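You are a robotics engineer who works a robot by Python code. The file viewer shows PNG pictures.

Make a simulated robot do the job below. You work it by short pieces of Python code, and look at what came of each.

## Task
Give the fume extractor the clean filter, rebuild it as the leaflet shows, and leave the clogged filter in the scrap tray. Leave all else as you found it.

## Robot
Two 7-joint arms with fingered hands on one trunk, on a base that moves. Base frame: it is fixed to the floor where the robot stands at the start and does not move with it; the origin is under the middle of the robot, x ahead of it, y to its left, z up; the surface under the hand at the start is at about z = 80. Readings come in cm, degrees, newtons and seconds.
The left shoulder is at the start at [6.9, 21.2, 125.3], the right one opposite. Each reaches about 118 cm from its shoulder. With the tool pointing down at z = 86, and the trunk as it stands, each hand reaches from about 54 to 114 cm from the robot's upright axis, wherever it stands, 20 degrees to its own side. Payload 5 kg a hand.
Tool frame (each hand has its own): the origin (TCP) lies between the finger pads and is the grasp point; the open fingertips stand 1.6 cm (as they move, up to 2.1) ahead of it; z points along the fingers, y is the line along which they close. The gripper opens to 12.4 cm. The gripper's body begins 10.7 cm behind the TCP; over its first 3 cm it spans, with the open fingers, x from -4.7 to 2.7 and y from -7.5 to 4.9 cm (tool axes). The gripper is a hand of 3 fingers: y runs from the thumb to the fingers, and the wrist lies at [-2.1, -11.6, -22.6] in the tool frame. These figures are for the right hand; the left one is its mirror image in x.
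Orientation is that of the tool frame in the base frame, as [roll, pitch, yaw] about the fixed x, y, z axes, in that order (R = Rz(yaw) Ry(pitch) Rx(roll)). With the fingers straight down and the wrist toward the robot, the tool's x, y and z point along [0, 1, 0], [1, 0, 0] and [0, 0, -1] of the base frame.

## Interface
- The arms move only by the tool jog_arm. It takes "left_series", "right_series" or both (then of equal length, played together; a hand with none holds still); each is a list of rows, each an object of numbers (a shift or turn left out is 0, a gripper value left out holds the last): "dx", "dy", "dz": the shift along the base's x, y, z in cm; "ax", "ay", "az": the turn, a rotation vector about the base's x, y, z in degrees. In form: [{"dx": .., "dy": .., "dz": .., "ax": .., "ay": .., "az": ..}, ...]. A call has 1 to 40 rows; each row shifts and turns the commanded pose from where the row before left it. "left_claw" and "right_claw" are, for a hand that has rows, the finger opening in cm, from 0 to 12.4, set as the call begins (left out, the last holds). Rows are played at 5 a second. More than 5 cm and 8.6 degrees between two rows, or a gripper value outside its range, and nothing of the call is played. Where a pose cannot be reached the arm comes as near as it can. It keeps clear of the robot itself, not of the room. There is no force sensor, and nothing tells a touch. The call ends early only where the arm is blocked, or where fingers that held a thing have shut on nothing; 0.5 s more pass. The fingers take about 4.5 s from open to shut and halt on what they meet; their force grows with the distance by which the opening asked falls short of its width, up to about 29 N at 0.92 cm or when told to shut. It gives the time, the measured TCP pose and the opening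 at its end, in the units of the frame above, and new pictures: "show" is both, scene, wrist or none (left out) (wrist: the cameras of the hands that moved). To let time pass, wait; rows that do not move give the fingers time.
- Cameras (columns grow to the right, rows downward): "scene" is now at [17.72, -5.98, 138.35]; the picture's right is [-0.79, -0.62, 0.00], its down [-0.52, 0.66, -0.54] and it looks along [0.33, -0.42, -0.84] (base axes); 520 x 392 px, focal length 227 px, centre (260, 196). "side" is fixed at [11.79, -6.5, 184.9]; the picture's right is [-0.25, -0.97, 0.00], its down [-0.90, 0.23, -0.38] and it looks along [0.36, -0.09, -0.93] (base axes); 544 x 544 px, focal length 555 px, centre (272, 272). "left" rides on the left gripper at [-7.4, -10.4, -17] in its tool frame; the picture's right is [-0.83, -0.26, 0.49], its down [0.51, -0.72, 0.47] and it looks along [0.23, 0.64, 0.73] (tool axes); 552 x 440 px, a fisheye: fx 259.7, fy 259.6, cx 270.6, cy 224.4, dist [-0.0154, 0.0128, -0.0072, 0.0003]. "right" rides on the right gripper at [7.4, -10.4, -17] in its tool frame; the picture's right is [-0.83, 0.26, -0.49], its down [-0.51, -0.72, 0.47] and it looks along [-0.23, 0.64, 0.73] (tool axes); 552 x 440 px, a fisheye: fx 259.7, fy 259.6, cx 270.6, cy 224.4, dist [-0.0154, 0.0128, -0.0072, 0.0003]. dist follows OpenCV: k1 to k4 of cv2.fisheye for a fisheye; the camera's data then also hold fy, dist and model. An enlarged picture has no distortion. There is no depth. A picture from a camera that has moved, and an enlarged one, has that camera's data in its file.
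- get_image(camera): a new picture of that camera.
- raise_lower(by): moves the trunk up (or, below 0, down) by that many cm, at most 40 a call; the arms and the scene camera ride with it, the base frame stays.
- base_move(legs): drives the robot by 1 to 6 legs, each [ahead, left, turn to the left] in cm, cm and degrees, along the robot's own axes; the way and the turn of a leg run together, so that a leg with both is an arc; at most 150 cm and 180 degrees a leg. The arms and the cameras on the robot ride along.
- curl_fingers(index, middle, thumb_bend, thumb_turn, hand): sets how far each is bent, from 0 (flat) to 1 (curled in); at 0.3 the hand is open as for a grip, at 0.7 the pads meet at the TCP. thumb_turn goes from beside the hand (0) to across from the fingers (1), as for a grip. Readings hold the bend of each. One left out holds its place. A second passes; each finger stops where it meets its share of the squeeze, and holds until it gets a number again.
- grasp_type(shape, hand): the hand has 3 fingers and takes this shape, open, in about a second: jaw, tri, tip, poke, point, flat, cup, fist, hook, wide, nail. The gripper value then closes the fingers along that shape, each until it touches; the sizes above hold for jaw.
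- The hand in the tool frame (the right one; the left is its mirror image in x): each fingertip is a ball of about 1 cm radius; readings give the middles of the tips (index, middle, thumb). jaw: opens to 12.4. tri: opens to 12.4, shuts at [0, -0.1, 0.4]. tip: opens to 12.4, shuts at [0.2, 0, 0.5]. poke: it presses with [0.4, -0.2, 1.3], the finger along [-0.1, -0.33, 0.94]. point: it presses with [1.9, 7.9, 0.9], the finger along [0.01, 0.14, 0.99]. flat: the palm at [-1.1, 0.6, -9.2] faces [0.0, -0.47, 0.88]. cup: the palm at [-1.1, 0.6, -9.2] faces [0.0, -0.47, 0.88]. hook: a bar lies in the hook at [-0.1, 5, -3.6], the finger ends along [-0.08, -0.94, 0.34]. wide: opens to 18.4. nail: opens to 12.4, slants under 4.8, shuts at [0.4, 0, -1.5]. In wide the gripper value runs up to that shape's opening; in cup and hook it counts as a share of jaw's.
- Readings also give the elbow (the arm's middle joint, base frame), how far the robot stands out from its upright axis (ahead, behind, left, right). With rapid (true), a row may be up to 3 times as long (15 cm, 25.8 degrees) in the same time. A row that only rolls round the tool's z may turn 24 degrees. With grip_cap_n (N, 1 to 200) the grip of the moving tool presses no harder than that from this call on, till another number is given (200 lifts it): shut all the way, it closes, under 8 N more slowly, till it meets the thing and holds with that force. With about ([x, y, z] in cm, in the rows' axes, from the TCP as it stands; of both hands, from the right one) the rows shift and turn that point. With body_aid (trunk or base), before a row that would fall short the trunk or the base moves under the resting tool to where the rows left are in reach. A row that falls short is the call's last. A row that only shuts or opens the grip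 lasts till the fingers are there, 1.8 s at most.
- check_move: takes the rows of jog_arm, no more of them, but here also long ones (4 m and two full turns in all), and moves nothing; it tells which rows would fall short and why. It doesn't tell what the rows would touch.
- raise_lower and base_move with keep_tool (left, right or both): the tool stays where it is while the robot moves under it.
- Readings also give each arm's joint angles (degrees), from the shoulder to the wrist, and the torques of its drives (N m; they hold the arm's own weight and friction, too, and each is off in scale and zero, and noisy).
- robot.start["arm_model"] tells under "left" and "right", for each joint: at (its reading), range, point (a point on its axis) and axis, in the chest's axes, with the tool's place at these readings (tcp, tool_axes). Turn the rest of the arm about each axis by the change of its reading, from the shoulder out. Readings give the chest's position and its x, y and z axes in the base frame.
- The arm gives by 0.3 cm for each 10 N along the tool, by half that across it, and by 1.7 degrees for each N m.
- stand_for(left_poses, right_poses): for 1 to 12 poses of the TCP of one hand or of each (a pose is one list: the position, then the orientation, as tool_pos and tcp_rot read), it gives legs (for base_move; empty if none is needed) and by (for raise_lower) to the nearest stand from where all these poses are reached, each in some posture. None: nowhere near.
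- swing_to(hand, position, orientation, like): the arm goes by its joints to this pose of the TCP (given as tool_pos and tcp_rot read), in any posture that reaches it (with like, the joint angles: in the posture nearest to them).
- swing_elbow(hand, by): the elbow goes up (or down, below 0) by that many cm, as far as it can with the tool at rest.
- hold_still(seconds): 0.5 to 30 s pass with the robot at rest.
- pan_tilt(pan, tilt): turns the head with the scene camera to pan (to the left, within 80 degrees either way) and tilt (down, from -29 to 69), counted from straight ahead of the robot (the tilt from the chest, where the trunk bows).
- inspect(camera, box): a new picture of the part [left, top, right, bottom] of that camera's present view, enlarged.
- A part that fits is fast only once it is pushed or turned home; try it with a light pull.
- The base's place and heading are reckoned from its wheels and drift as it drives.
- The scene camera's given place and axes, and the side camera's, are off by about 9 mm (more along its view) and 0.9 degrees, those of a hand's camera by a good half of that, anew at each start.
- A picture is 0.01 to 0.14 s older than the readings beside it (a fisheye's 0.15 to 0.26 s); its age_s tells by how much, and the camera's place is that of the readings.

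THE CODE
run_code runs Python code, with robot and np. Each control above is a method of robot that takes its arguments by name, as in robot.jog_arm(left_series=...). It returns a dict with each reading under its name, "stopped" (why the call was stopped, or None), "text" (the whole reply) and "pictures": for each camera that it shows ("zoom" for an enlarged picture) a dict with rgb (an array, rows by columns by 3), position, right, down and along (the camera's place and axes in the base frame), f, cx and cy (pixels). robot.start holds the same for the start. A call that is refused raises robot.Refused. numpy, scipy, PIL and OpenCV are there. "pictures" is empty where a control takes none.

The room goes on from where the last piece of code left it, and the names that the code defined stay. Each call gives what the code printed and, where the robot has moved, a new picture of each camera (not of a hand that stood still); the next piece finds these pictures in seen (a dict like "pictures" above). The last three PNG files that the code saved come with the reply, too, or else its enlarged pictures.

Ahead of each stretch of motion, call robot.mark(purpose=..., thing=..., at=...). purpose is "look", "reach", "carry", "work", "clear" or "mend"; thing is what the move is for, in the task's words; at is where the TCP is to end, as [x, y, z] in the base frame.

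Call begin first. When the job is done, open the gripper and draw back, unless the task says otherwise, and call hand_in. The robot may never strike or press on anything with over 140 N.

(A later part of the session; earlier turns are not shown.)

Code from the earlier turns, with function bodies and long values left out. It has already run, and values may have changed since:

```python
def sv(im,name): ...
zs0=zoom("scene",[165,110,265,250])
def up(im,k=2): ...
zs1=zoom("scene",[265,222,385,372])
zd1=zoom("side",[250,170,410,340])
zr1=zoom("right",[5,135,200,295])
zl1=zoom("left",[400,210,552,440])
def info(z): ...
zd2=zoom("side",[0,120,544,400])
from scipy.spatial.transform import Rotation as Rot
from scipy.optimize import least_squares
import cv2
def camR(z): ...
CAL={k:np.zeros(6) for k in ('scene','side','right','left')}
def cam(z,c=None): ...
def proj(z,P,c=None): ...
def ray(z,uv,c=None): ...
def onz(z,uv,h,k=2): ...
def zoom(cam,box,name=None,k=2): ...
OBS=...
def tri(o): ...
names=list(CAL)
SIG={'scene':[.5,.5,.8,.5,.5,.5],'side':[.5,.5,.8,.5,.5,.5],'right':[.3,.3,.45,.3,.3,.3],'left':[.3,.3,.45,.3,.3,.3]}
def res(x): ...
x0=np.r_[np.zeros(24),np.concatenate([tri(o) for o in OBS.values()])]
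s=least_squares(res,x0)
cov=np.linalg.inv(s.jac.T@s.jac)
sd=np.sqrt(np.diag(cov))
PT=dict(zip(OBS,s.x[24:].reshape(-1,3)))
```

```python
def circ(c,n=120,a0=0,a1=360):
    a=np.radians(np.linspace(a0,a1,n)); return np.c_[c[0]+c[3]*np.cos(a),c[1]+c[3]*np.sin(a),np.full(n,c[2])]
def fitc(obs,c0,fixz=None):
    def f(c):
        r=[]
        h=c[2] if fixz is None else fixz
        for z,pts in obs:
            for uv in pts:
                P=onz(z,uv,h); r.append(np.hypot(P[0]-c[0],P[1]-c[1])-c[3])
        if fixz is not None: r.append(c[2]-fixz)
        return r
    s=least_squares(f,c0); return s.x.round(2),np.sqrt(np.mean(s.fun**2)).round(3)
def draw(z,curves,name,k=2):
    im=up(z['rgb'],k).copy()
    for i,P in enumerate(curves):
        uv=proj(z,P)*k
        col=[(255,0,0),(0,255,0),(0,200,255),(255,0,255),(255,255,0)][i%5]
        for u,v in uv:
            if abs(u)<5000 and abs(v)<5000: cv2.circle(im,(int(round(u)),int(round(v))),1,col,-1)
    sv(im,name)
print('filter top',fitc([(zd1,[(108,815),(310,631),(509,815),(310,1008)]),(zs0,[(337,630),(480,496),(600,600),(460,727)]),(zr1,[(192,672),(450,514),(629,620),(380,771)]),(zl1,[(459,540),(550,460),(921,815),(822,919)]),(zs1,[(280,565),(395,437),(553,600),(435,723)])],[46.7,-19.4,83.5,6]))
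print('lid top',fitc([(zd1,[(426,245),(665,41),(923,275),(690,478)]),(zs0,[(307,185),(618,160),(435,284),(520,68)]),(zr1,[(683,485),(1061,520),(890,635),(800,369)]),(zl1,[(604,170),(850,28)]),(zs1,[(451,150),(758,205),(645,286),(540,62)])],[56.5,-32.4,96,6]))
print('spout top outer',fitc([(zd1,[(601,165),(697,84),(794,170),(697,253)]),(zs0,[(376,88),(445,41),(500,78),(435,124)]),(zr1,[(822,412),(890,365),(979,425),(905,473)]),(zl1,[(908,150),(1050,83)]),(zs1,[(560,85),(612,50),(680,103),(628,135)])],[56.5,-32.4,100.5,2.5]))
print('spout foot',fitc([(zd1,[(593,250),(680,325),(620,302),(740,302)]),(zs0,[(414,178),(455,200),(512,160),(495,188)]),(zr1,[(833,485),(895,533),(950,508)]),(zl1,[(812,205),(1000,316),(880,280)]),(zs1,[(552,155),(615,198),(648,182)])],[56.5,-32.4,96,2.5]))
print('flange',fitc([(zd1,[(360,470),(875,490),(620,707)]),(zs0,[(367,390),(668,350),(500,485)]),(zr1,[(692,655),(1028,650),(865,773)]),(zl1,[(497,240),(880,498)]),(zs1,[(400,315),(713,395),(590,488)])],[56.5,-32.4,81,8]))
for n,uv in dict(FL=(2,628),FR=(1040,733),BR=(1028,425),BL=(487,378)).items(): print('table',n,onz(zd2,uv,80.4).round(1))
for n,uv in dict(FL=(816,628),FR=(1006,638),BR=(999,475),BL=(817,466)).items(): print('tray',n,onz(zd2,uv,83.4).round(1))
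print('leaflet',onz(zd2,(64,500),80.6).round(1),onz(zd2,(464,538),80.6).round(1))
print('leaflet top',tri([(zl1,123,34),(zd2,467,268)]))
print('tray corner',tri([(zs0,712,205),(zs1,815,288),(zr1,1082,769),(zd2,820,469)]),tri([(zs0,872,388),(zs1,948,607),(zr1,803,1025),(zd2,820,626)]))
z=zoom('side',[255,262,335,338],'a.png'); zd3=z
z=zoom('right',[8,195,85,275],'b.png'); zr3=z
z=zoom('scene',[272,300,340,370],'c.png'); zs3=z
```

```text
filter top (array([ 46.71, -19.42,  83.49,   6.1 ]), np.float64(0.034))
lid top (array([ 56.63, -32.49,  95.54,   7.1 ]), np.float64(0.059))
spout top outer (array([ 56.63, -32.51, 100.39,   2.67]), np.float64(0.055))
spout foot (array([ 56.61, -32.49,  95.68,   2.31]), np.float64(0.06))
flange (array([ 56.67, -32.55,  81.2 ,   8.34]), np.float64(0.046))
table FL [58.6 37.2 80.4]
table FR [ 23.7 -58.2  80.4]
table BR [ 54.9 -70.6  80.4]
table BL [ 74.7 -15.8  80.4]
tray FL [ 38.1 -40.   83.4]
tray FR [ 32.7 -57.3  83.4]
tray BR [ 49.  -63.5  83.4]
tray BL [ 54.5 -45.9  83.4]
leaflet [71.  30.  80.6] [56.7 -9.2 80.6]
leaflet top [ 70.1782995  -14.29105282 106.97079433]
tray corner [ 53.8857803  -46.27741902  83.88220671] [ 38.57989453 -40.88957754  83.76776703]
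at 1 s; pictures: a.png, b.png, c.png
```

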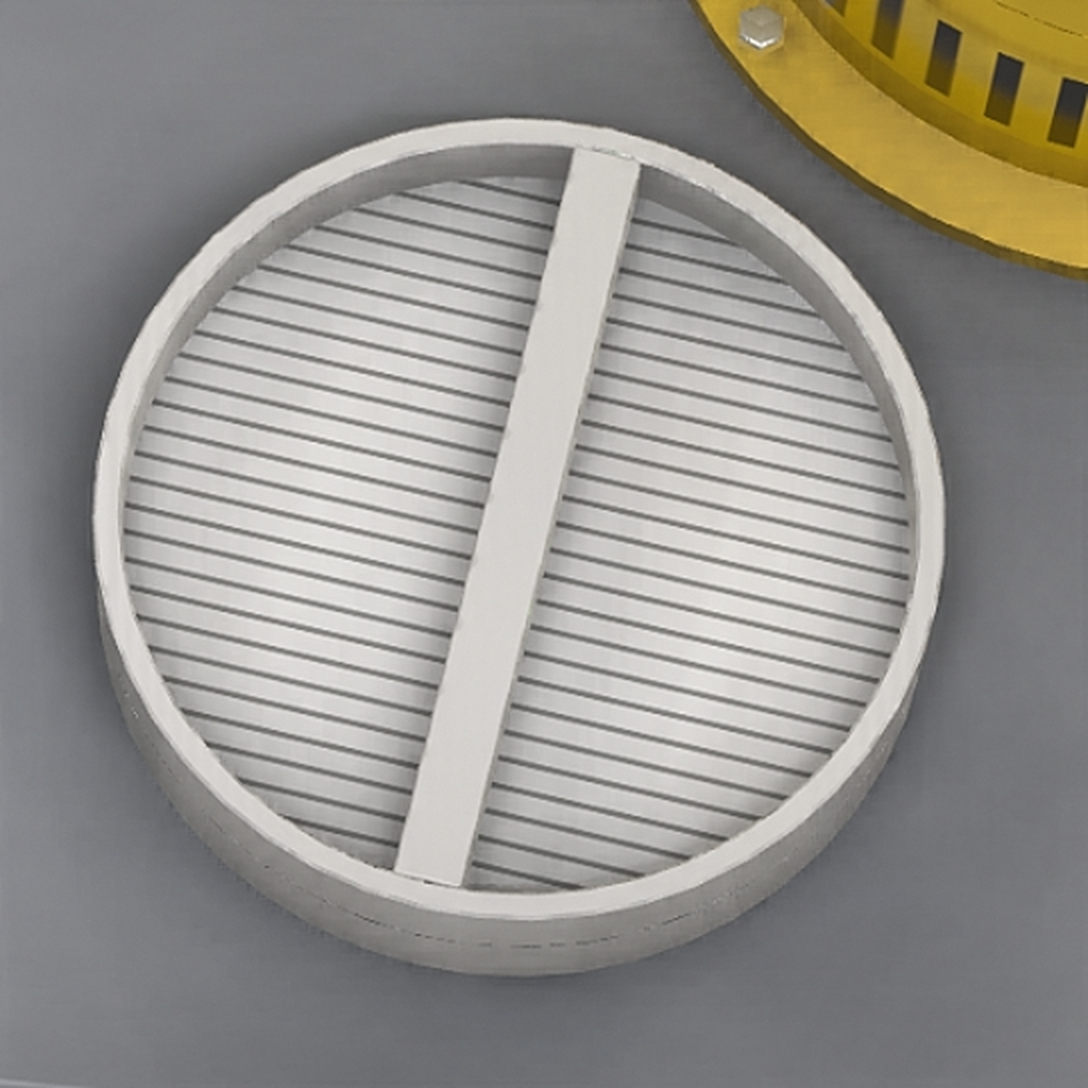

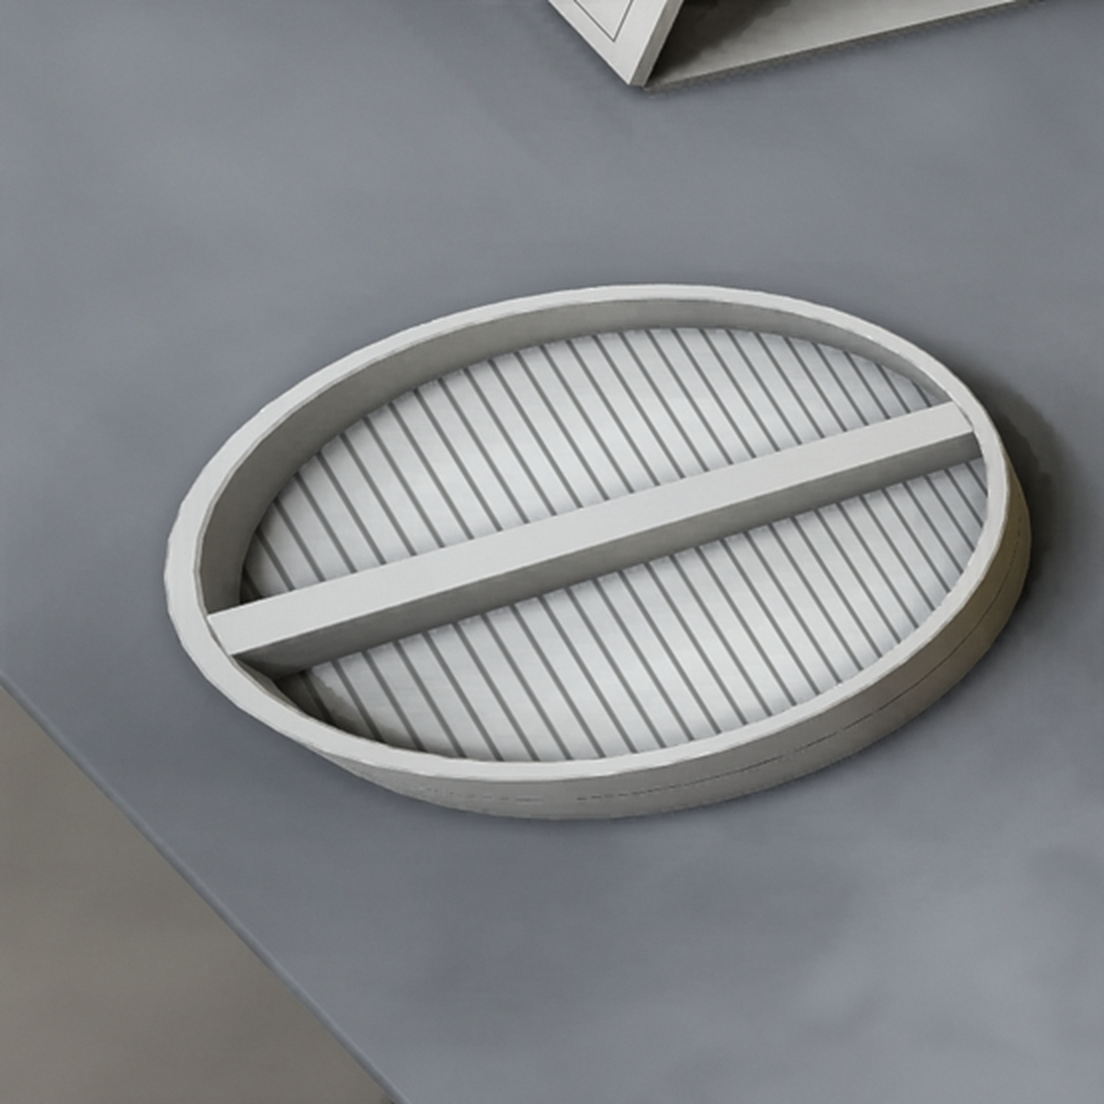

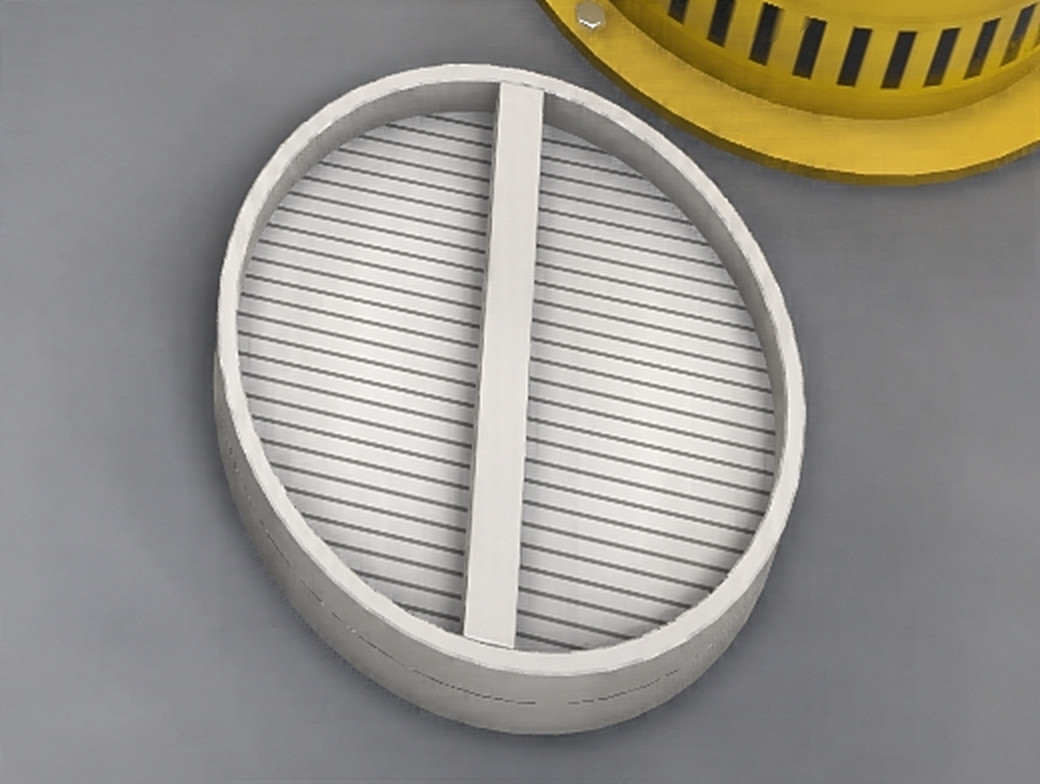

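```python
c=np.array([46.71,-19.42])
def z_for(z,uv,c,r,lo=75,hi=105):
    hs=np.arange(lo,hi,0.01); p,d=ray(z,np.array(uv)/2); P=p+np.outer((hs-p[2])/d[2],d)
    e=np.abs(np.hypot(P[:,0]-c[0],P[:,1]-c[1])-r); return round(hs[e.argmin()],2)
print('bottom',z_for(zd3,(525,976),c,6.1,78,84),z_for(zs3,(550,735),c,6.1,78,84),z_for(zr3,(570,820),c,6.1,78,84))
print('seam',z_for(zd3,(525,946),c,6.1,78,84),z_for(zs3,(530,703),c,6.1,78,84),z_for(zr3,(600,798),c,6.1,78,84))
print('top',z_for(zd3,(525,919),c,6.1,78,85),z_for(zs3,(560,675),c,6.1,78,85),z_for(zr3,(520,779),c,6.1,78,85))
print('floor',z_for(zd3,(500,175),c,5.7,78,84),z_for(zs3,(460,110),c,5.7,78,84),z_for(zr3,(660,328),c,5.7,78,84))
q=[onz(zd3,uv,83.5) for uv in [(574,148),(640,160),(394,873),(462,885)]]
print(np.round(q,2),np.linalg.norm(q[0]-q[1]),np.linalg.norm(q[2]-q[3]))
d=(q[0]+q[1]-q[2]-q[3]); print('bar dir',np.degrees(np.arctan2(d[1],d[0])))
d=PT['B']-PT['A']; print('housing dir',np.degrees(np.arctan2(d[1],d[0]))+90)
zd4=zoom('side',[335,180,372,217],'a.png')
print(zd4['f'])
```

```text
bottom 80.73 80.51 80.52
seam 82.23 82.06 82.0
top 83.54 83.43 83.49
floor 82.25 82.18 82.1
[[ 51.94 -21.63  83.5 ]
 [ 51.52 -22.52  83.5 ]
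 [ 41.91 -16.31  83.5 ]
 [ 41.51 -17.19  83.5 ]] 0.9776947812289936 0.968152239211472
bar dir -28.002919182177607
housing dir -20.187735420312222
8164.3
at 1 s; pictures: a.png
```

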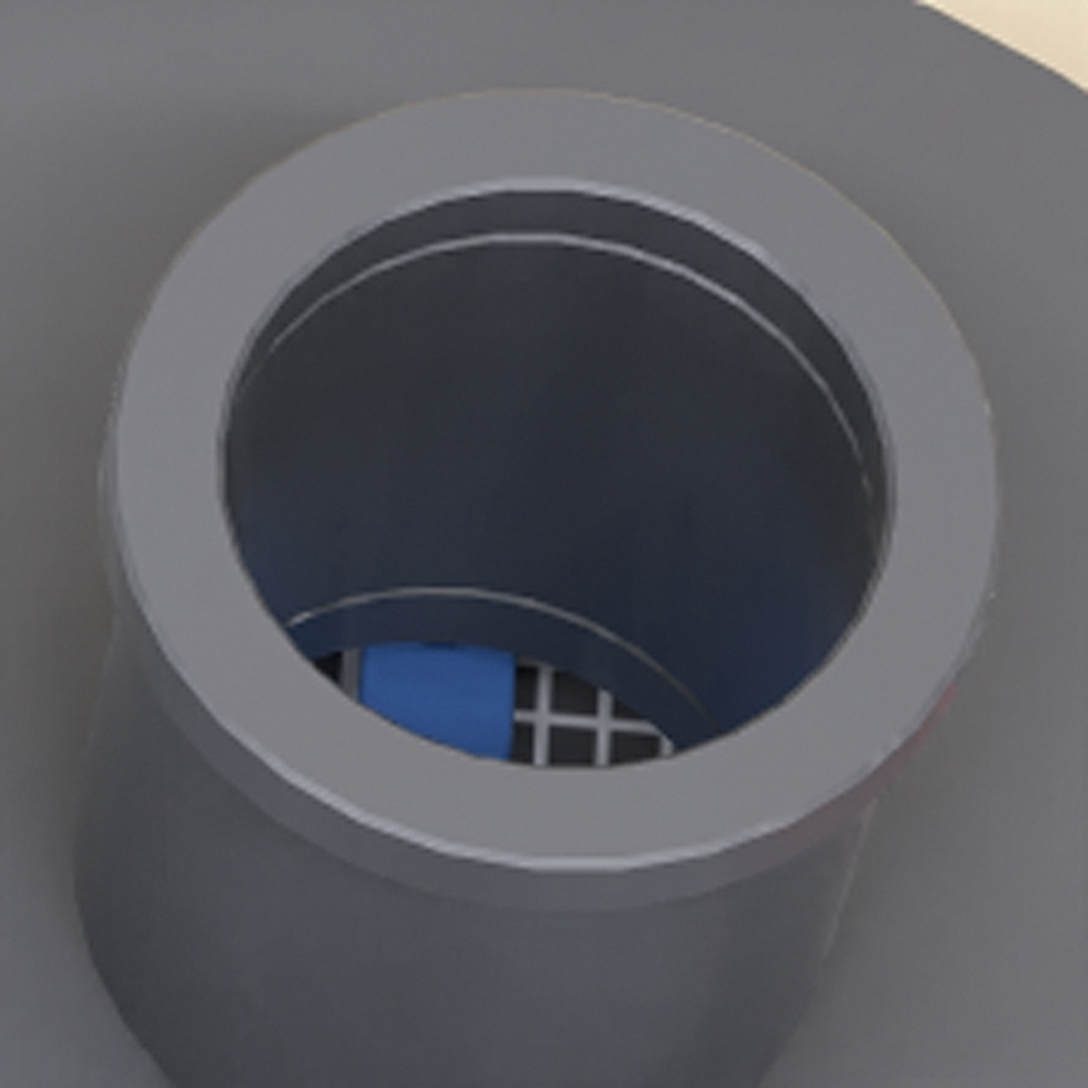

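```python
from scipy.interpolate import PchipInterpolator
ST=dict(robot.start)
def upd(r,show=True):
    for k,v in r.items():
        if k not in('pictures','text'): ST[k]=v
    if show:
        print('t',ST['time'],'stopped',r['stopped'])
        for h in('left','right'): print(' ',h,ST[h+'_tool_pos'],ST[h+'_tcp_rot'],'w',ST[h+'_width'],'tips',np.array(ST[h+'_fingertips']).tolist(),'\n    q',ST[h+'_joint angles'],'tau',ST[h+'_joint torques'],'elbow',ST[h+'_elbow'])
        print('  chest',ST['chest position'],'base',ST['robot x, y, heading'])
    return r
def Rof(e): return Rot.from_euler('xyz',e,degrees=True)
CMD={h:np.r_[np.array(ST[h+'_tool_pos'],float),90.] for h in('left','right')}
def dense(W,rad=3.):
    # polyline (x,y,z,yaw) with rounded corners
    W=np.array(W,float); pts=[W[0]]
    rads=rad if hasattr(rad,'__len__') else [rad]*(len(W)-2)
    for i in range(1,len(W)-1):
        a,b,c=W[i-1],W[i],W[i+1]; la=np.linalg.norm((a-b)[:3]); lc=np.linalg.norm((c-b)[:3]); rr=rads[i-1]
        p=b+(a-b)*min(rr/la,.5); q=b+(c-b)*min(rr/lc,.5)
        for t in np.linspace(0,1,15): pts.append((1-t)**2*p+2*t*(1-t)*b+t*t*q)
    pts.append(W[-1]); return np.array(pts)
def plan(start,W,v=3.,rad=3.,n=None,w=7.):
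    D=dense([start]+list(W),rad); d=np.diff(D,axis=0)
    s=np.r_[0,np.cumsum(np.maximum(np.linalg.norm(d[:,:3],axis=1)/v,np.abs(d[:,3])/w)+1e-9)]
    if n is None: n=max(2,int(np.ceil(s[-1]*1.35)))
    t=(np.arange(n)+.5)/n; vel=np.minimum(1,np.minimum(t,1-t)/.25); u=np.r_[0,np.cumsum(vel)]/vel.sum()*s[-1]
    return np.array([np.interp(u,s,D[:,k]) for k in range(4)]).T
def rows(P): return [dict(dx=float(d[0]),dy=float(d[1]),dz=float(d[2]),az=float(d[3])) for d in np.diff(P,axis=0)]
def go(L=None,R=None,v=3.,rad=3.,n=None,check=False,**kw):
    Ws={h:W for h,W in(('left',L),('right',R)) if W is not None}
    if n is None: n=max(len(plan(CMD[h],W,v,rad))-1 for h,W in Ws.items())
    Ps={h:plan(CMD[h],W,v,rad,n) for h,W in Ws.items()}
    a={h+'_series':rows(P) for h,P in Ps.items()}
    if check: print(n,robot.check_move(**a)['text']); return
    r=robot.jog_arm(**a,**kw); upd(r)
    for h,P in Ps.items():
        CMD[h]=P[-1].copy()
        if r['stopped']: print(r['text'])
    return r
H=np.array([56.63,-32.5]); F=np.array([46.71,-19.42])
U=np.array([np.cos(np.radians(-20)),np.sin(np.radians(-20))]); V=np.array([-U[1],U[0]])
def uv2(u,v): return u*U+v*V
M=uv2(49.5,-16.4); T=np.array([43.6,-51.7]); PK=uv2(52,22)
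print(M,T@U,T@V,PK)
def chk(h,W):
    P=np.array([CMD[h]]+[np.array(w,float) for w in W]); print(h,robot.check_move(**{h+'_series':rows(P)})['text'])
chk('left',[[68.8,-8.5,112,90],[*H,108,20],[*H,99,20],[*H,107,20],[*PK,107,20]])
chk('right',[[*H,104,165],[*H,94,165],[*H,101,165],[*M,101,160],[*M,82.5,160],[*M,101,160],[*H,101,160],[*H,90,160],[*H,102,160],[*T,102,160],[*T,84,160],[*T,95,160],[*F,95,152],[*F,83.5,152],[*F,102,152],[*H,102,160]])
```

```text
[ 40.90565438 -32.34095608] 58.65303967620268 -33.67003024563231 [56.38845943  2.8881902 ]
left left hand would fall short: row 5 (row 5: joint 7 at its end (1 is at the shoulder); short by 0.8 cm and 0.0 degrees; another posture of the arm reaches the last pose; with body_aid the robot looks for a place from which the rows are in reach)
left fingertips at the last pose, as now bent (base frame): [[58.0, -4.2, 106.6], [60.3, -3.4, 106.5], [53.9, 9.5, 106.8]]
right every row is in reach
right fingertips at the last pose, as now bent (base frame): [[58.1, -25.4, 101.5], [60.5, -26.2, 101.4], [54.1, -39.2, 101.7]]
at 1 s; pictures: scene, side
```

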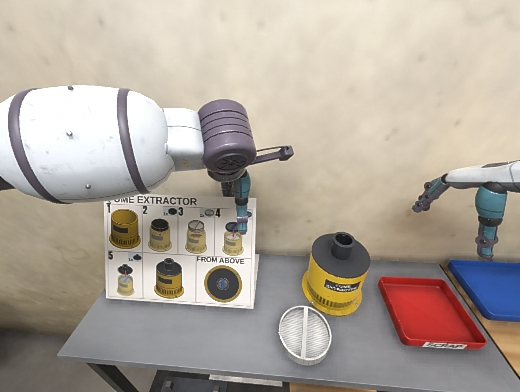

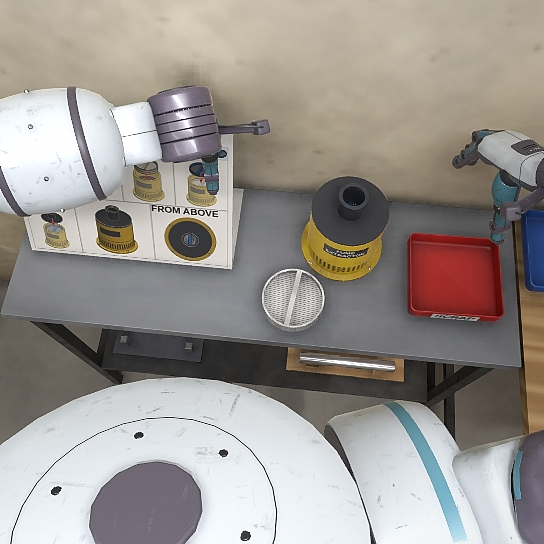

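```python
PK=uv2(51,17)
YL=50
chk('left',[[68.8,-8.5,112,90],[*H,108,YL],[*H,99,YL],[*H,107,YL],[*PK,107,YL]])
def ax(yaw): a=np.radians(yaw); return np.array([np.cos(a),np.sin(a)]),np.array([np.sin(a),-np.cos(a)])
HL=H-0.2*ax(YL)[0]
robot.mark(purpose="look",thing="fume extractor",at=list(CMD['left'][:3]))
upd(robot.pan_tilt(pan=-38,tilt=48),False)
robot.mark(purpose="reach",thing="lid of the fume extractor",at=[*HL,99.2])
r=go(L=[[68.6,-9.2,111.5,87],[*(HL+[1,2]),110,YL+3],[*HL,104,YL]],rad=[3,5],left_claw=7.5)
```

```text
left every row is in reach
left fingertips at the last pose, as now bent (base frame): [[58.6, -6.9, 106.6], [60.2, -5.0, 106.5], [48.2, 3.0, 106.8]]
t 6.4 stopped None
  left [56.51, -32.85, 104.05] [179.9, -0.2, 49.9] w 7.45 tips [[-0.8, 4.7, 0.42], [1.54, 4.71, 0.57], [-0.04, -4.77, 0.39]] 
    q [119.9, 3.0, -92.0, 105.2, -121.0, 71.5, -111.3] tau [47.24, -0.2, 16.59, 3.68, -0.32, -0.43, 0.55] elbow [54.66, 19.88, 128.37]
  right [48.18, -50.08, 107.7] [179.9, -0.1, 90.0] w 12.36 tips [[0.82, 7.17, 0.42], [-1.65, 7.26, 0.61], [0.0, -7.21, 0.26]] 
    q [28.4, 146.4, -38.6, 133.4, 26.4, -0.2, 104.3] tau [13.65, 23.26, 10.11, -5.88, 0.55, 0.08, 0.23] elbow [8.0, -49.37, 164.05]
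  chest [5.05, 0.02, 126.14] base [-0.03, -0.1, 0.1]
at 6 s; pictures: scene, left, side
```

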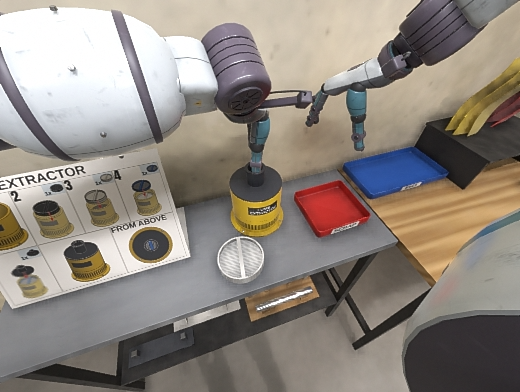

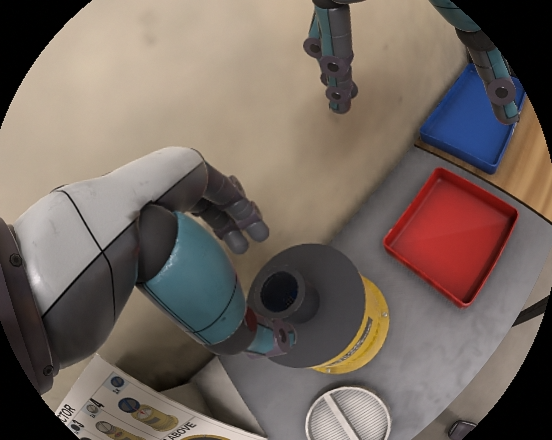

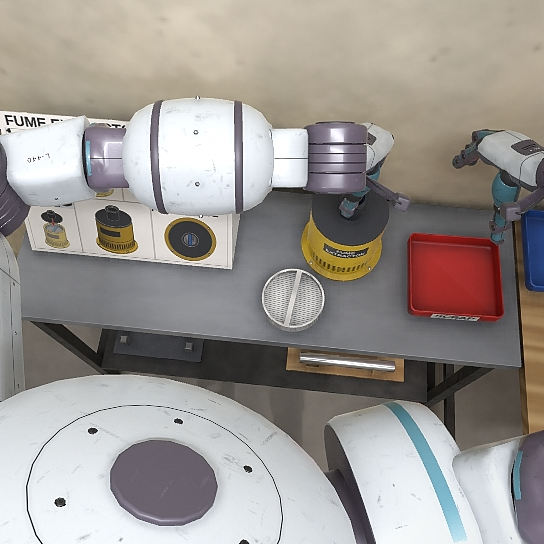

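```python
def tips(h): return np.array(ST[h+'_tool_pos'])+Rof(ST[h+'_tcp_rot']).apply(np.array(ST[h+'_fingertips']))
def ball(z,c,r=1.0):
    p,_=cam(z); d=c-p; d/=np.linalg.norm(d); a=np.cross(d,[0,0,1.]); a/=np.linalg.norm(a); b=np.cross(d,a); t=np.linspace(0,2*np.pi,30)
    return np.r_[c+r*(np.outer(np.cos(t),a)+np.outer(np.sin(t),b)),[c]]
def balls(z,h): return np.concatenate([ball(z,c) for c in tips(h)])
CS=[circ([*H,100.39,2.67],60),circ([*H,95.54,7.1]),circ([*F,83.49,6.1])]
zl2=zoom('left',[205,205,420,440]); draw(zl2,CS+[balls(zl2,'left')],'a.png')
zr2=zoom('right',[60,60,230,290]); draw(zr2,CS+[balls(zr2,'left')],'b.png')
zs2=zoom('scene',[215,120,300,240]); draw(zs2,CS+[balls(zs2,'left')],'c.png')
TL2=tips('left')
```

```text
at 6 s; pictures: a.png, b.png, c.png
```

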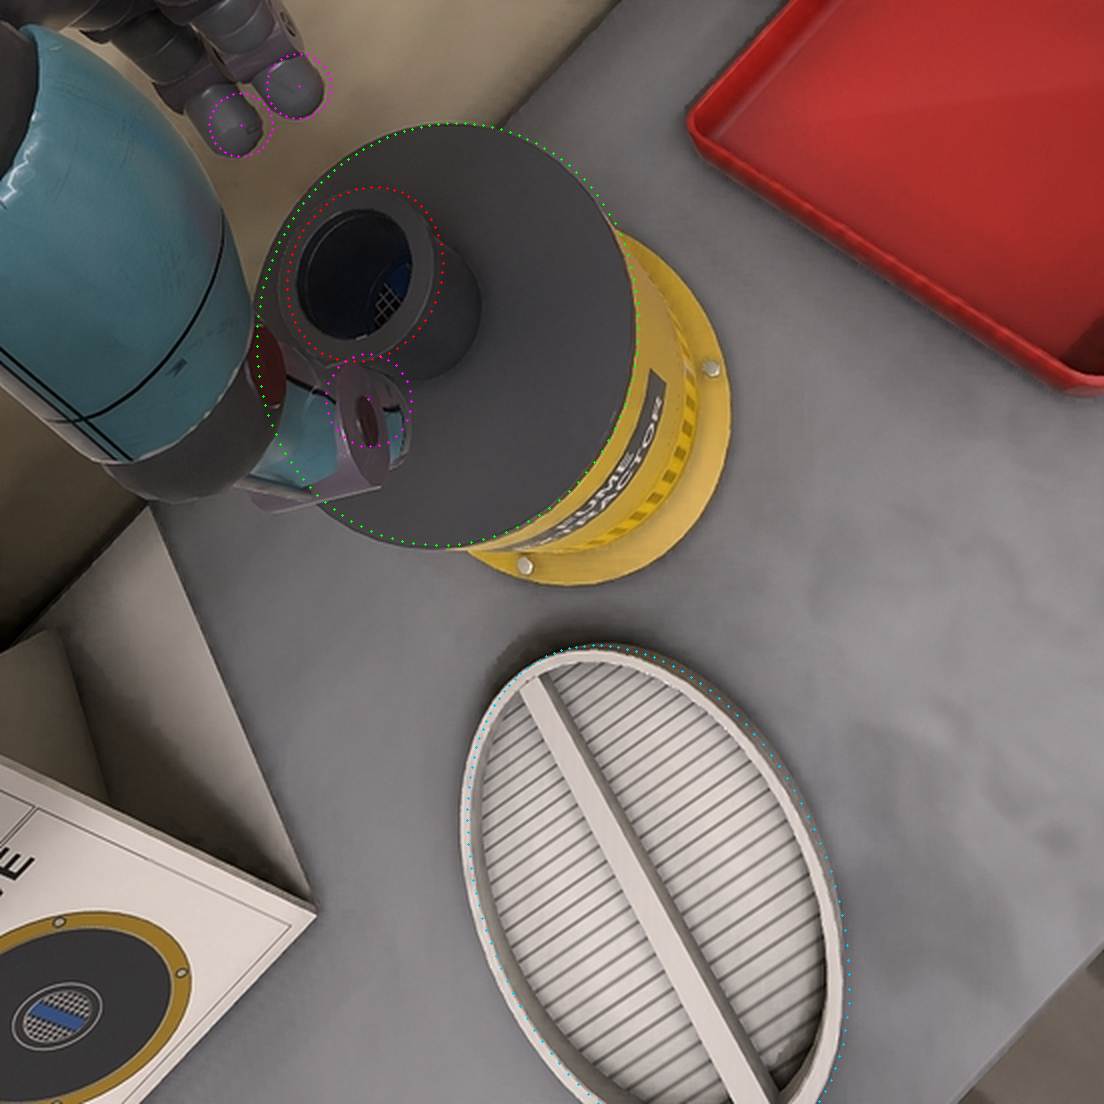

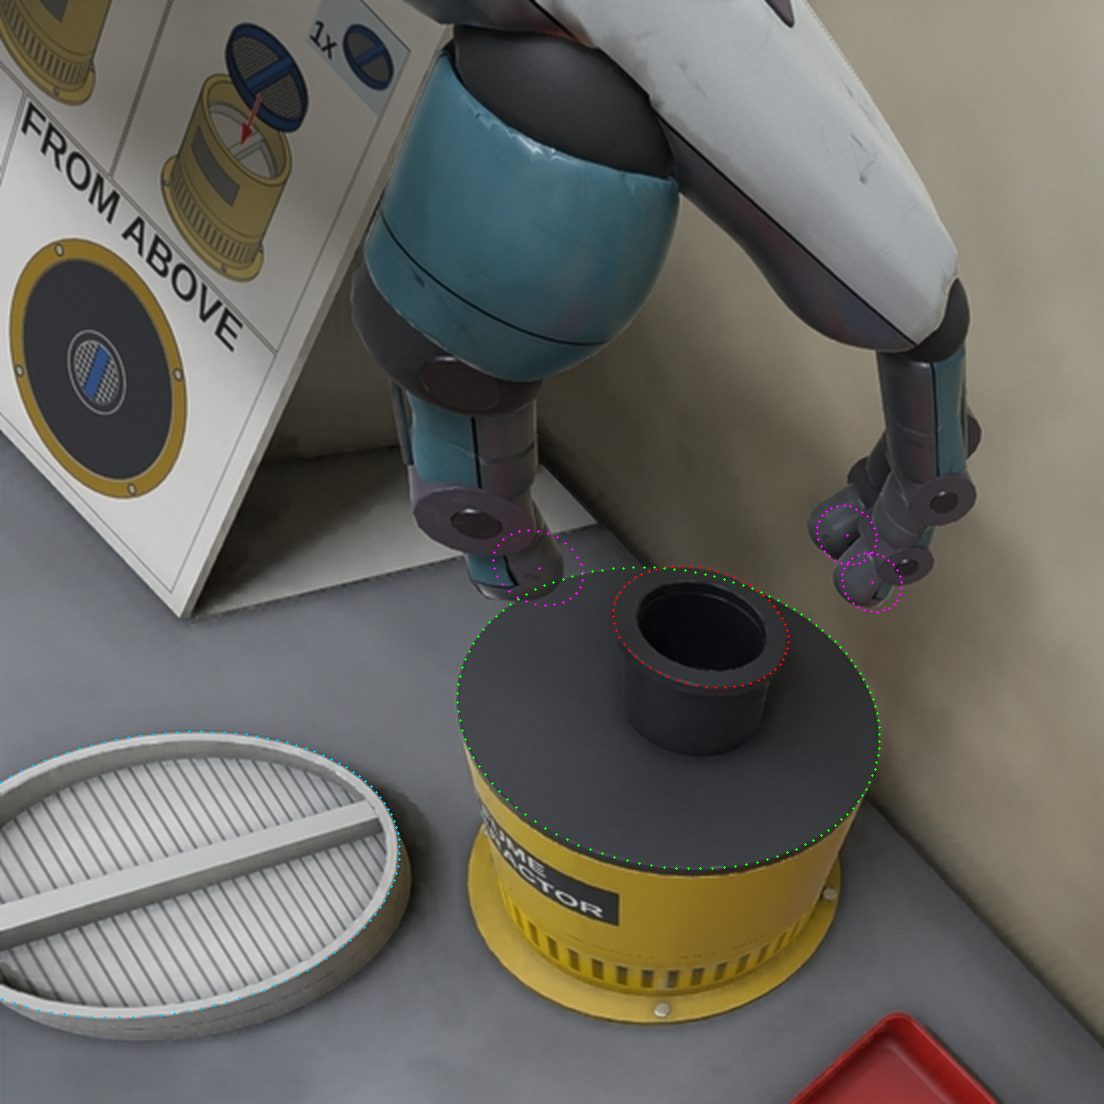

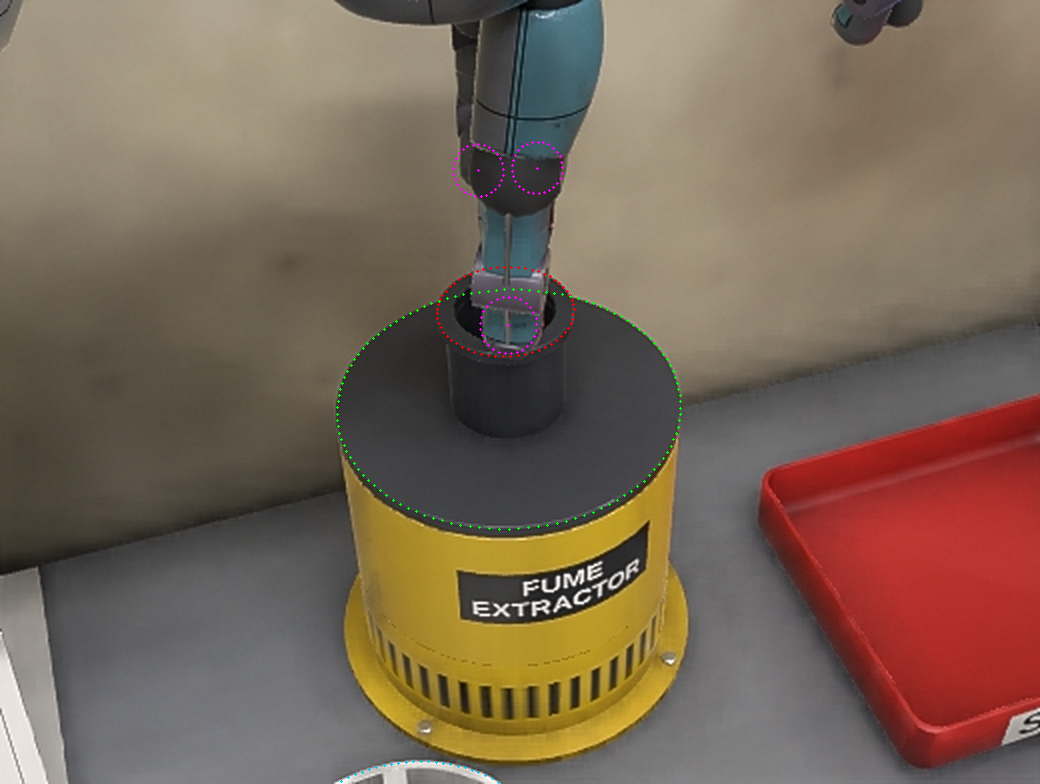

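```python
OBS['A']+=[(zl2,526,566),(zs2,425,728)]
OBS['B']+=[(zl2,711,368),(zs2,669,657),(zr2,661,1010)]
OBS['far']+=[(zl2,529,682)]
OBS['L1']+=[(zl2,316,915),(zr2,187,618)]
OBS['L2']+=[(zl2,149,504),(zr2,598,524),(zs2,38,567)]
del OBS['sp']
KN=[(zl2,TL2[0],295,87),(zl2,TL2[1],234,127),(zr2,TL2[0],863,577),(zr2,TL2[1],837,528)]
COB={'F':([(zd1,[(108,815),(310,631),(509,815),(310,1008)]),(zs0,[(337,630),(480,496),(600,600),(460,727)]),(zr1,[(192,672),(450,514),(629,620),(380,771)]),(zl1,[(459,540),(550,460),(921,815),(822,919)]),(zs1,[(280,565),(395,437),(553,600),(435,723)]),(zl2,[(460,820),(595,651),(843,985)])],[46.7,-19.4,83.5,6]),
'lid':([(zd1,[(426,245),(665,41),(923,275),(690,478)]),(zs0,[(307,185),(618,160),(435,284),(520,68)]),(zr1,[(683,485),(1061,520),(890,635),(800,369)]),(zl1,[(604,170),(850,28)]),(zs1,[(451,150),(758,205),(645,286),(540,62)]),(zl2,[(445,122),(435,548),(634,335)])],[56.5,-32.4,96,7]),
'spout':([(zd1,[(601,165),(697,84),(794,170),(697,253)]),(zs0,[(376,88),(445,41),(500,78),(435,124)]),(zr1,[(822,412),(890,365),(979,425),(905,473)]),(zl1,[(908,150),(1050,83)]),(zs1,[(560,85),(612,50),(680,103),(628,135)]),(zl2,[(278,290),(365,187),(434,260),(345,361)])],[56.5,-32.4,100.5,2.5])}
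def bundle():
    global PT,CI
    nP=len(OBS)
    def res(x):
        C={n:x[6*i:6*i+6] for i,n in enumerate(names)}; P=x[24:24+3*nP].reshape(-1,3); Q=x[24+3*nP:].reshape(-1,4); r=[]
        cache={}
        def cm(z):
            if id(z) not in cache: cache[id(z)]=cam(z,C[z['cam']])
            return cache[id(z)]
        def pj(z,P):
            p,R=cm(z); q=(P-p)@R; return np.array([z['cx']+z['f']*q[0]/q[2],z['cy']+z['f']*q[1]/q[2]])
        for n in names: r+=list(C[n]/np.array(SIG[n]))
        for Pk,o in zip(P,OBS.values()):
            for z,u,v in o: r+=list((pj(z,Pk)-np.array([u,v])/2)/0.9)
        for z,Pk,u,v in KN: r+=list((pj(z,Pk)-np.array([u,v])/2)/2.5)
        for c,(o,_) in zip(Q,COB.values()):
            for z,pts in o:
                p,R=cm(z)
                for u,v in pts:
                    d=R@np.array([(u/2-z['cx'])/z['f'],(v/2-z['cy'])/z['f'],1]); X=p+d*(c[2]-p[2])/d[2]; r.append((np.hypot(X[0]-c[0],X[1]-c[1])-c[3])/0.08)
        return np.array(r)
    x0=np.r_[np.concatenate([CAL[n] for n in names]),np.concatenate([tri(o) for o in OBS.values()]),np.concatenate([c for _,c in COB.values()])]
    s=least_squares(res,x0,loss='soft_l1',f_scale=2.5); print('cost',s.cost,len(s.fun))
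    sd=np.sqrt(np.diag(np.linalg.inv(s.jac.T@s.jac)))
    for i,n in enumerate(names): CAL[n]=s.x[6*i:6*i+6]; print(n,CAL[n].round(2))
    PT=dict(zip(OBS,s.x[24:24+3*nP].reshape(-1,3))); CI=dict(zip(COB,s.x[24+3*nP:].reshape(-1,4)))
    for (k,p),e in zip(PT.items(),sd[24:24+3*nP].reshape(-1,3)): print(k,p.round(2),e.round(2))
    for (k,p),e in zip(CI.items(),sd[24+3*nP:].reshape(-1,4)): print(k,p.round(2),e.round(2))
bundle()
```

```text
cost 23.854926662748028 176
scene [-0.21  0.35  1.97  0.61 -0.12  0.77]
side [-0.13 -0.5  -0.58  0.43 -0.1  -0.22]
right [ 0.37  0.04  0.24  0.19 -0.04 -0.24]
left [0.05 0.2  0.48 0.03 0.32 0.08]
A [ 54.41 -25.29  80.78] [0.14 0.08 0.25]
B [ 50.3  -36.59  80.81] [0.14 0.1  0.26]
far [ 52.12 -22.2   83.  ] [0.12 0.07 0.22]
near [ 42.02 -16.76  82.88] [0.1  0.06 0.22]
L1 [57.04 -9.17 80.35] [0.13 0.08 0.24]
L2 [ 74.93 -15.76  80.27] [0.2  0.1  0.25]
F [ 47.08 -19.47  82.95   6.14] [0.11 0.07 0.22 0.02]
lid [ 57.06 -32.64  95.12   7.16] [0.14 0.08 0.18 0.03]
spout [ 57.09 -32.64  99.98   2.69] [0.14 0.07 0.17 0.02]
at 6 s; pictures: none, as the robot has not moved
```

```python
H=np.array([57.07,-32.64]); F=CI['F'][:2].copy()
HL=H-0.2*ax(YL)[0]+np.array([-0.02,0.15])
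robot.mark(purpose="reach",thing="lid of the fume extractor",at=[*HL,98.3])
r=go(L=[[*HL,102.5,YL],[*HL,98.3,YL]],v=2,rad=1,left_claw=6.6)
r=upd(robot.jog_arm(left_series=[{}],left_claw=3.0,grip_cap_n=15))
z=zoom('right',[60,60,230,290]); draw(z,[circ(CI['lid']),circ(CI['spout'],50),balls(z,'left')],'b.png')
```

```text
t 7.5 stopped None
  left [57.0, -32.84, 98.43] [179.9, -0.2, 49.9] w 6.55 tips [[-0.85, 4.18, 0.48], [1.5, 4.31, 0.57], [-0.02, -4.26, 0.36]] 
    q [116.3, 2.9, -95.6, 104.5, -125.9, 69.0, -110.1] tau [48.5, -2.48, 17.86, 5.15, -0.28, -0.24, 0.45] elbow [54.76, 19.95, 125.14]
  right [48.19, -50.08, 107.7] [179.9, -0.1, 90.0] w 12.36 tips [[0.82, 7.17, 0.42], [-1.65, 7.26, 0.61], [0.0, -7.21, 0.26]] 
    q [28.4, 146.4, -38.6, 133.4, 26.4, -0.2, 104.3] tau [13.6, 23.22, 10.31, -5.76, 0.53, 0.1, 0.2] elbow [8.16, -49.54, 163.99]
  chest [5.07, 0.02, 126.14] base [-0.03, -0.1, 0.1]
t 9.0 stopped None
  left [56.96, -32.85, 98.31] [179.9, -0.1, 50.1] w 3.92 tips [[-0.86, 2.87, 0.48], [1.62, 2.9, 0.41], [-0.04, -3.16, 0.28]] 
    q [116.2, 2.9, -95.7, 104.5, -126.0, 68.9, -109.9] tau [48.51, -1.69, 17.66, 2.68, -0.12, -0.26, 0.3] elbow [54.76, 19.95, 125.14]
  right [48.19, -50.08, 107.69] [179.9, -0.1, 90.0] w 12.36 tips [[0.82, 7.17, 0.42], [-1.65, 7.26, 0.61], [0.0, -7.21, 0.26]] 
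    q [28.4, 146.4, -38.6, 133.4, 26.4, -0.2, 104.3] tau [13.78, 23.79, 10.39, -5.83, 0.5, 0.02, 0.2] elbow [7.87, -49.27, 163.93]
  chest [5.07, 0.01, 126.14] base [-0.03, -0.1, 0.1]
at 9 s; pictures: scene, left, side, b.png
```

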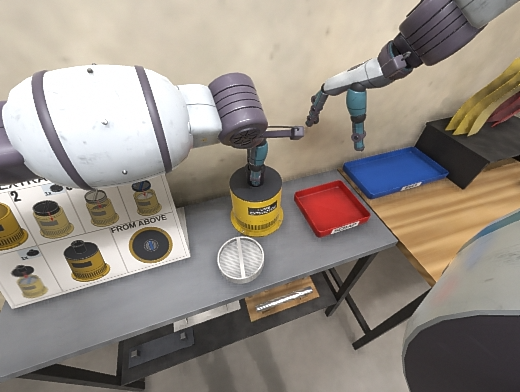

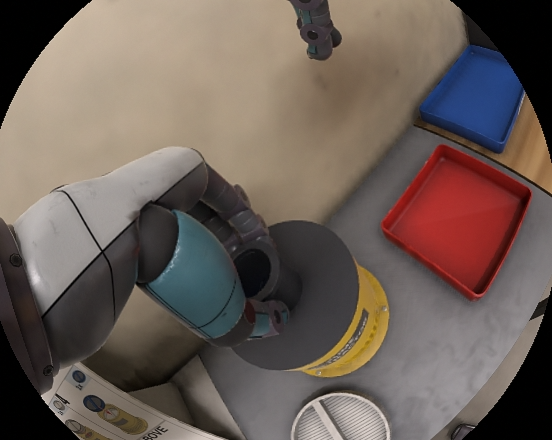

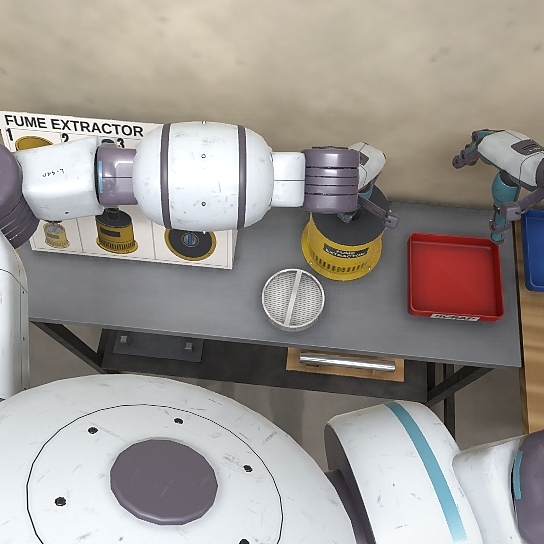

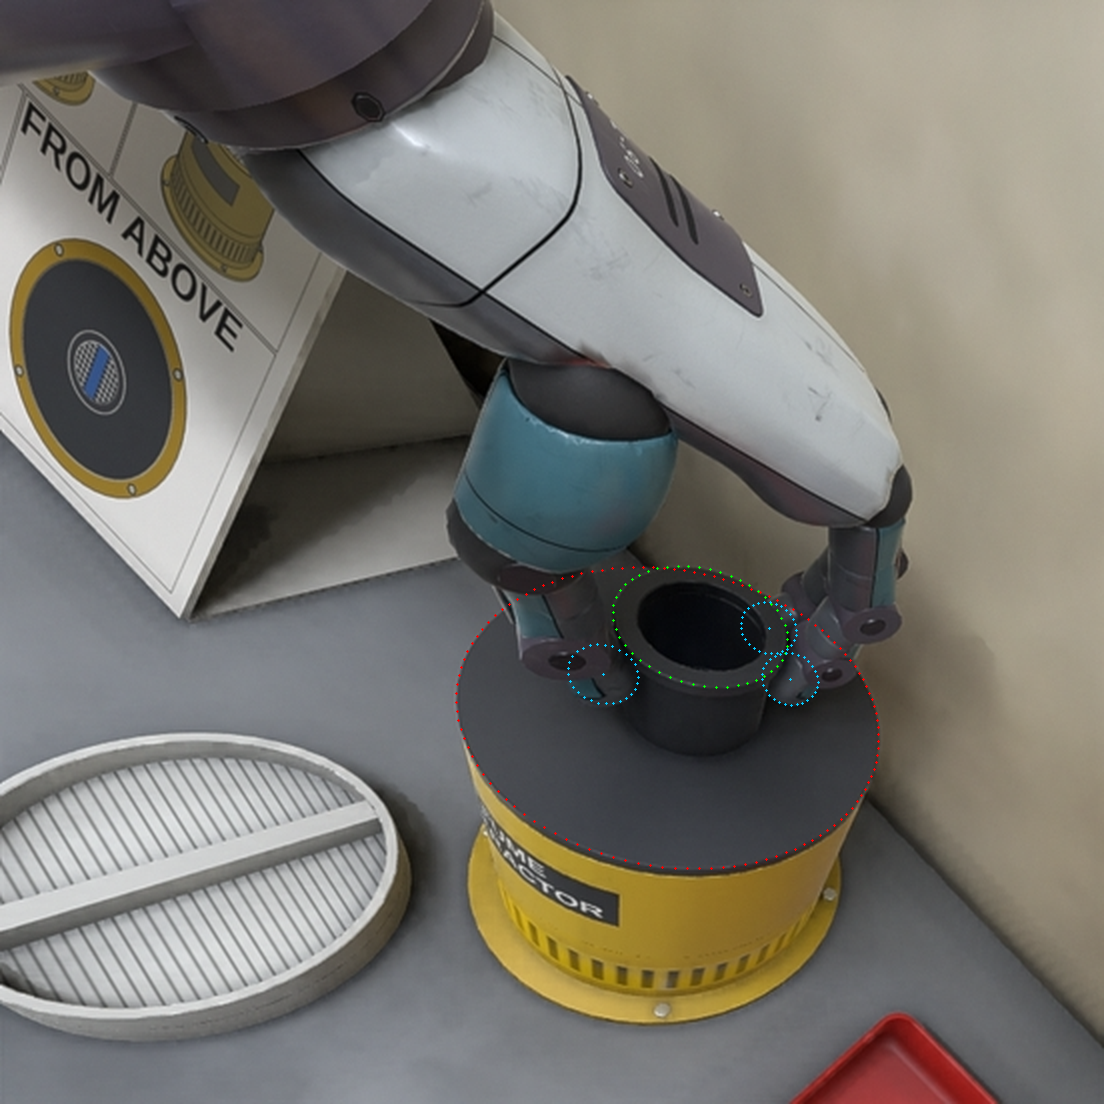

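```python
zl_ref=zoom('left',[205,200,400,395]); LID_POSE=(np.array(ST['left_tool_pos']),np.array(ST['left_tcp_rot'])); LID_CMD=CMD['left'].copy()
robot.mark(purpose="carry",thing="lid of the fume extractor",at=[*PK,104])
r=go(L=[[*HL,102.3,YL]],v=1.0)
z=zoom('right',[60,60,230,290]); dz=np.r_[np.array(ST['left_tool_pos'])-LID_POSE[0],0]; draw(z,[circ(CI['lid']+dz),circ(CI['spout']+dz,50)],'b.png')
z=zoom('scene',[215,120,300,240],'a.png')
```

```text
t 10.5 stopped None
  left [57.0, -32.83, 102.4] [179.8, -0.2, 50.0] w 3.83 tips [[-0.86, 2.87, 0.48], [1.58, 2.84, 0.37], [-0.04, -3.16, 0.28]] 
    q [118.9, 3.1, -93.1, 104.8, -122.3, 70.5, -111.3] tau [48.66, -0.99, 18.31, 3.12, -0.29, -0.26, 0.45] elbow [54.58, 20.15, 127.67]
  right [48.17, -50.09, 107.69] [179.9, -0.1, 90.0] w 12.36 tips [[0.82, 7.17, 0.42], [-1.65, 7.26, 0.61], [0.0, -7.21, 0.26]] 
    q [28.3, 146.4, -38.6, 133.4, 26.4, -0.2, 104.3] tau [13.87, 23.83, 10.09, -5.65, 0.53, 0.02, 0.22] elbow [7.87, -49.27, 163.93]
  chest [5.05, 0.01, 126.14] base [-0.03, -0.1, 0.1]
at 11 s; pictures: scene, left, side, b.png, a.png
```

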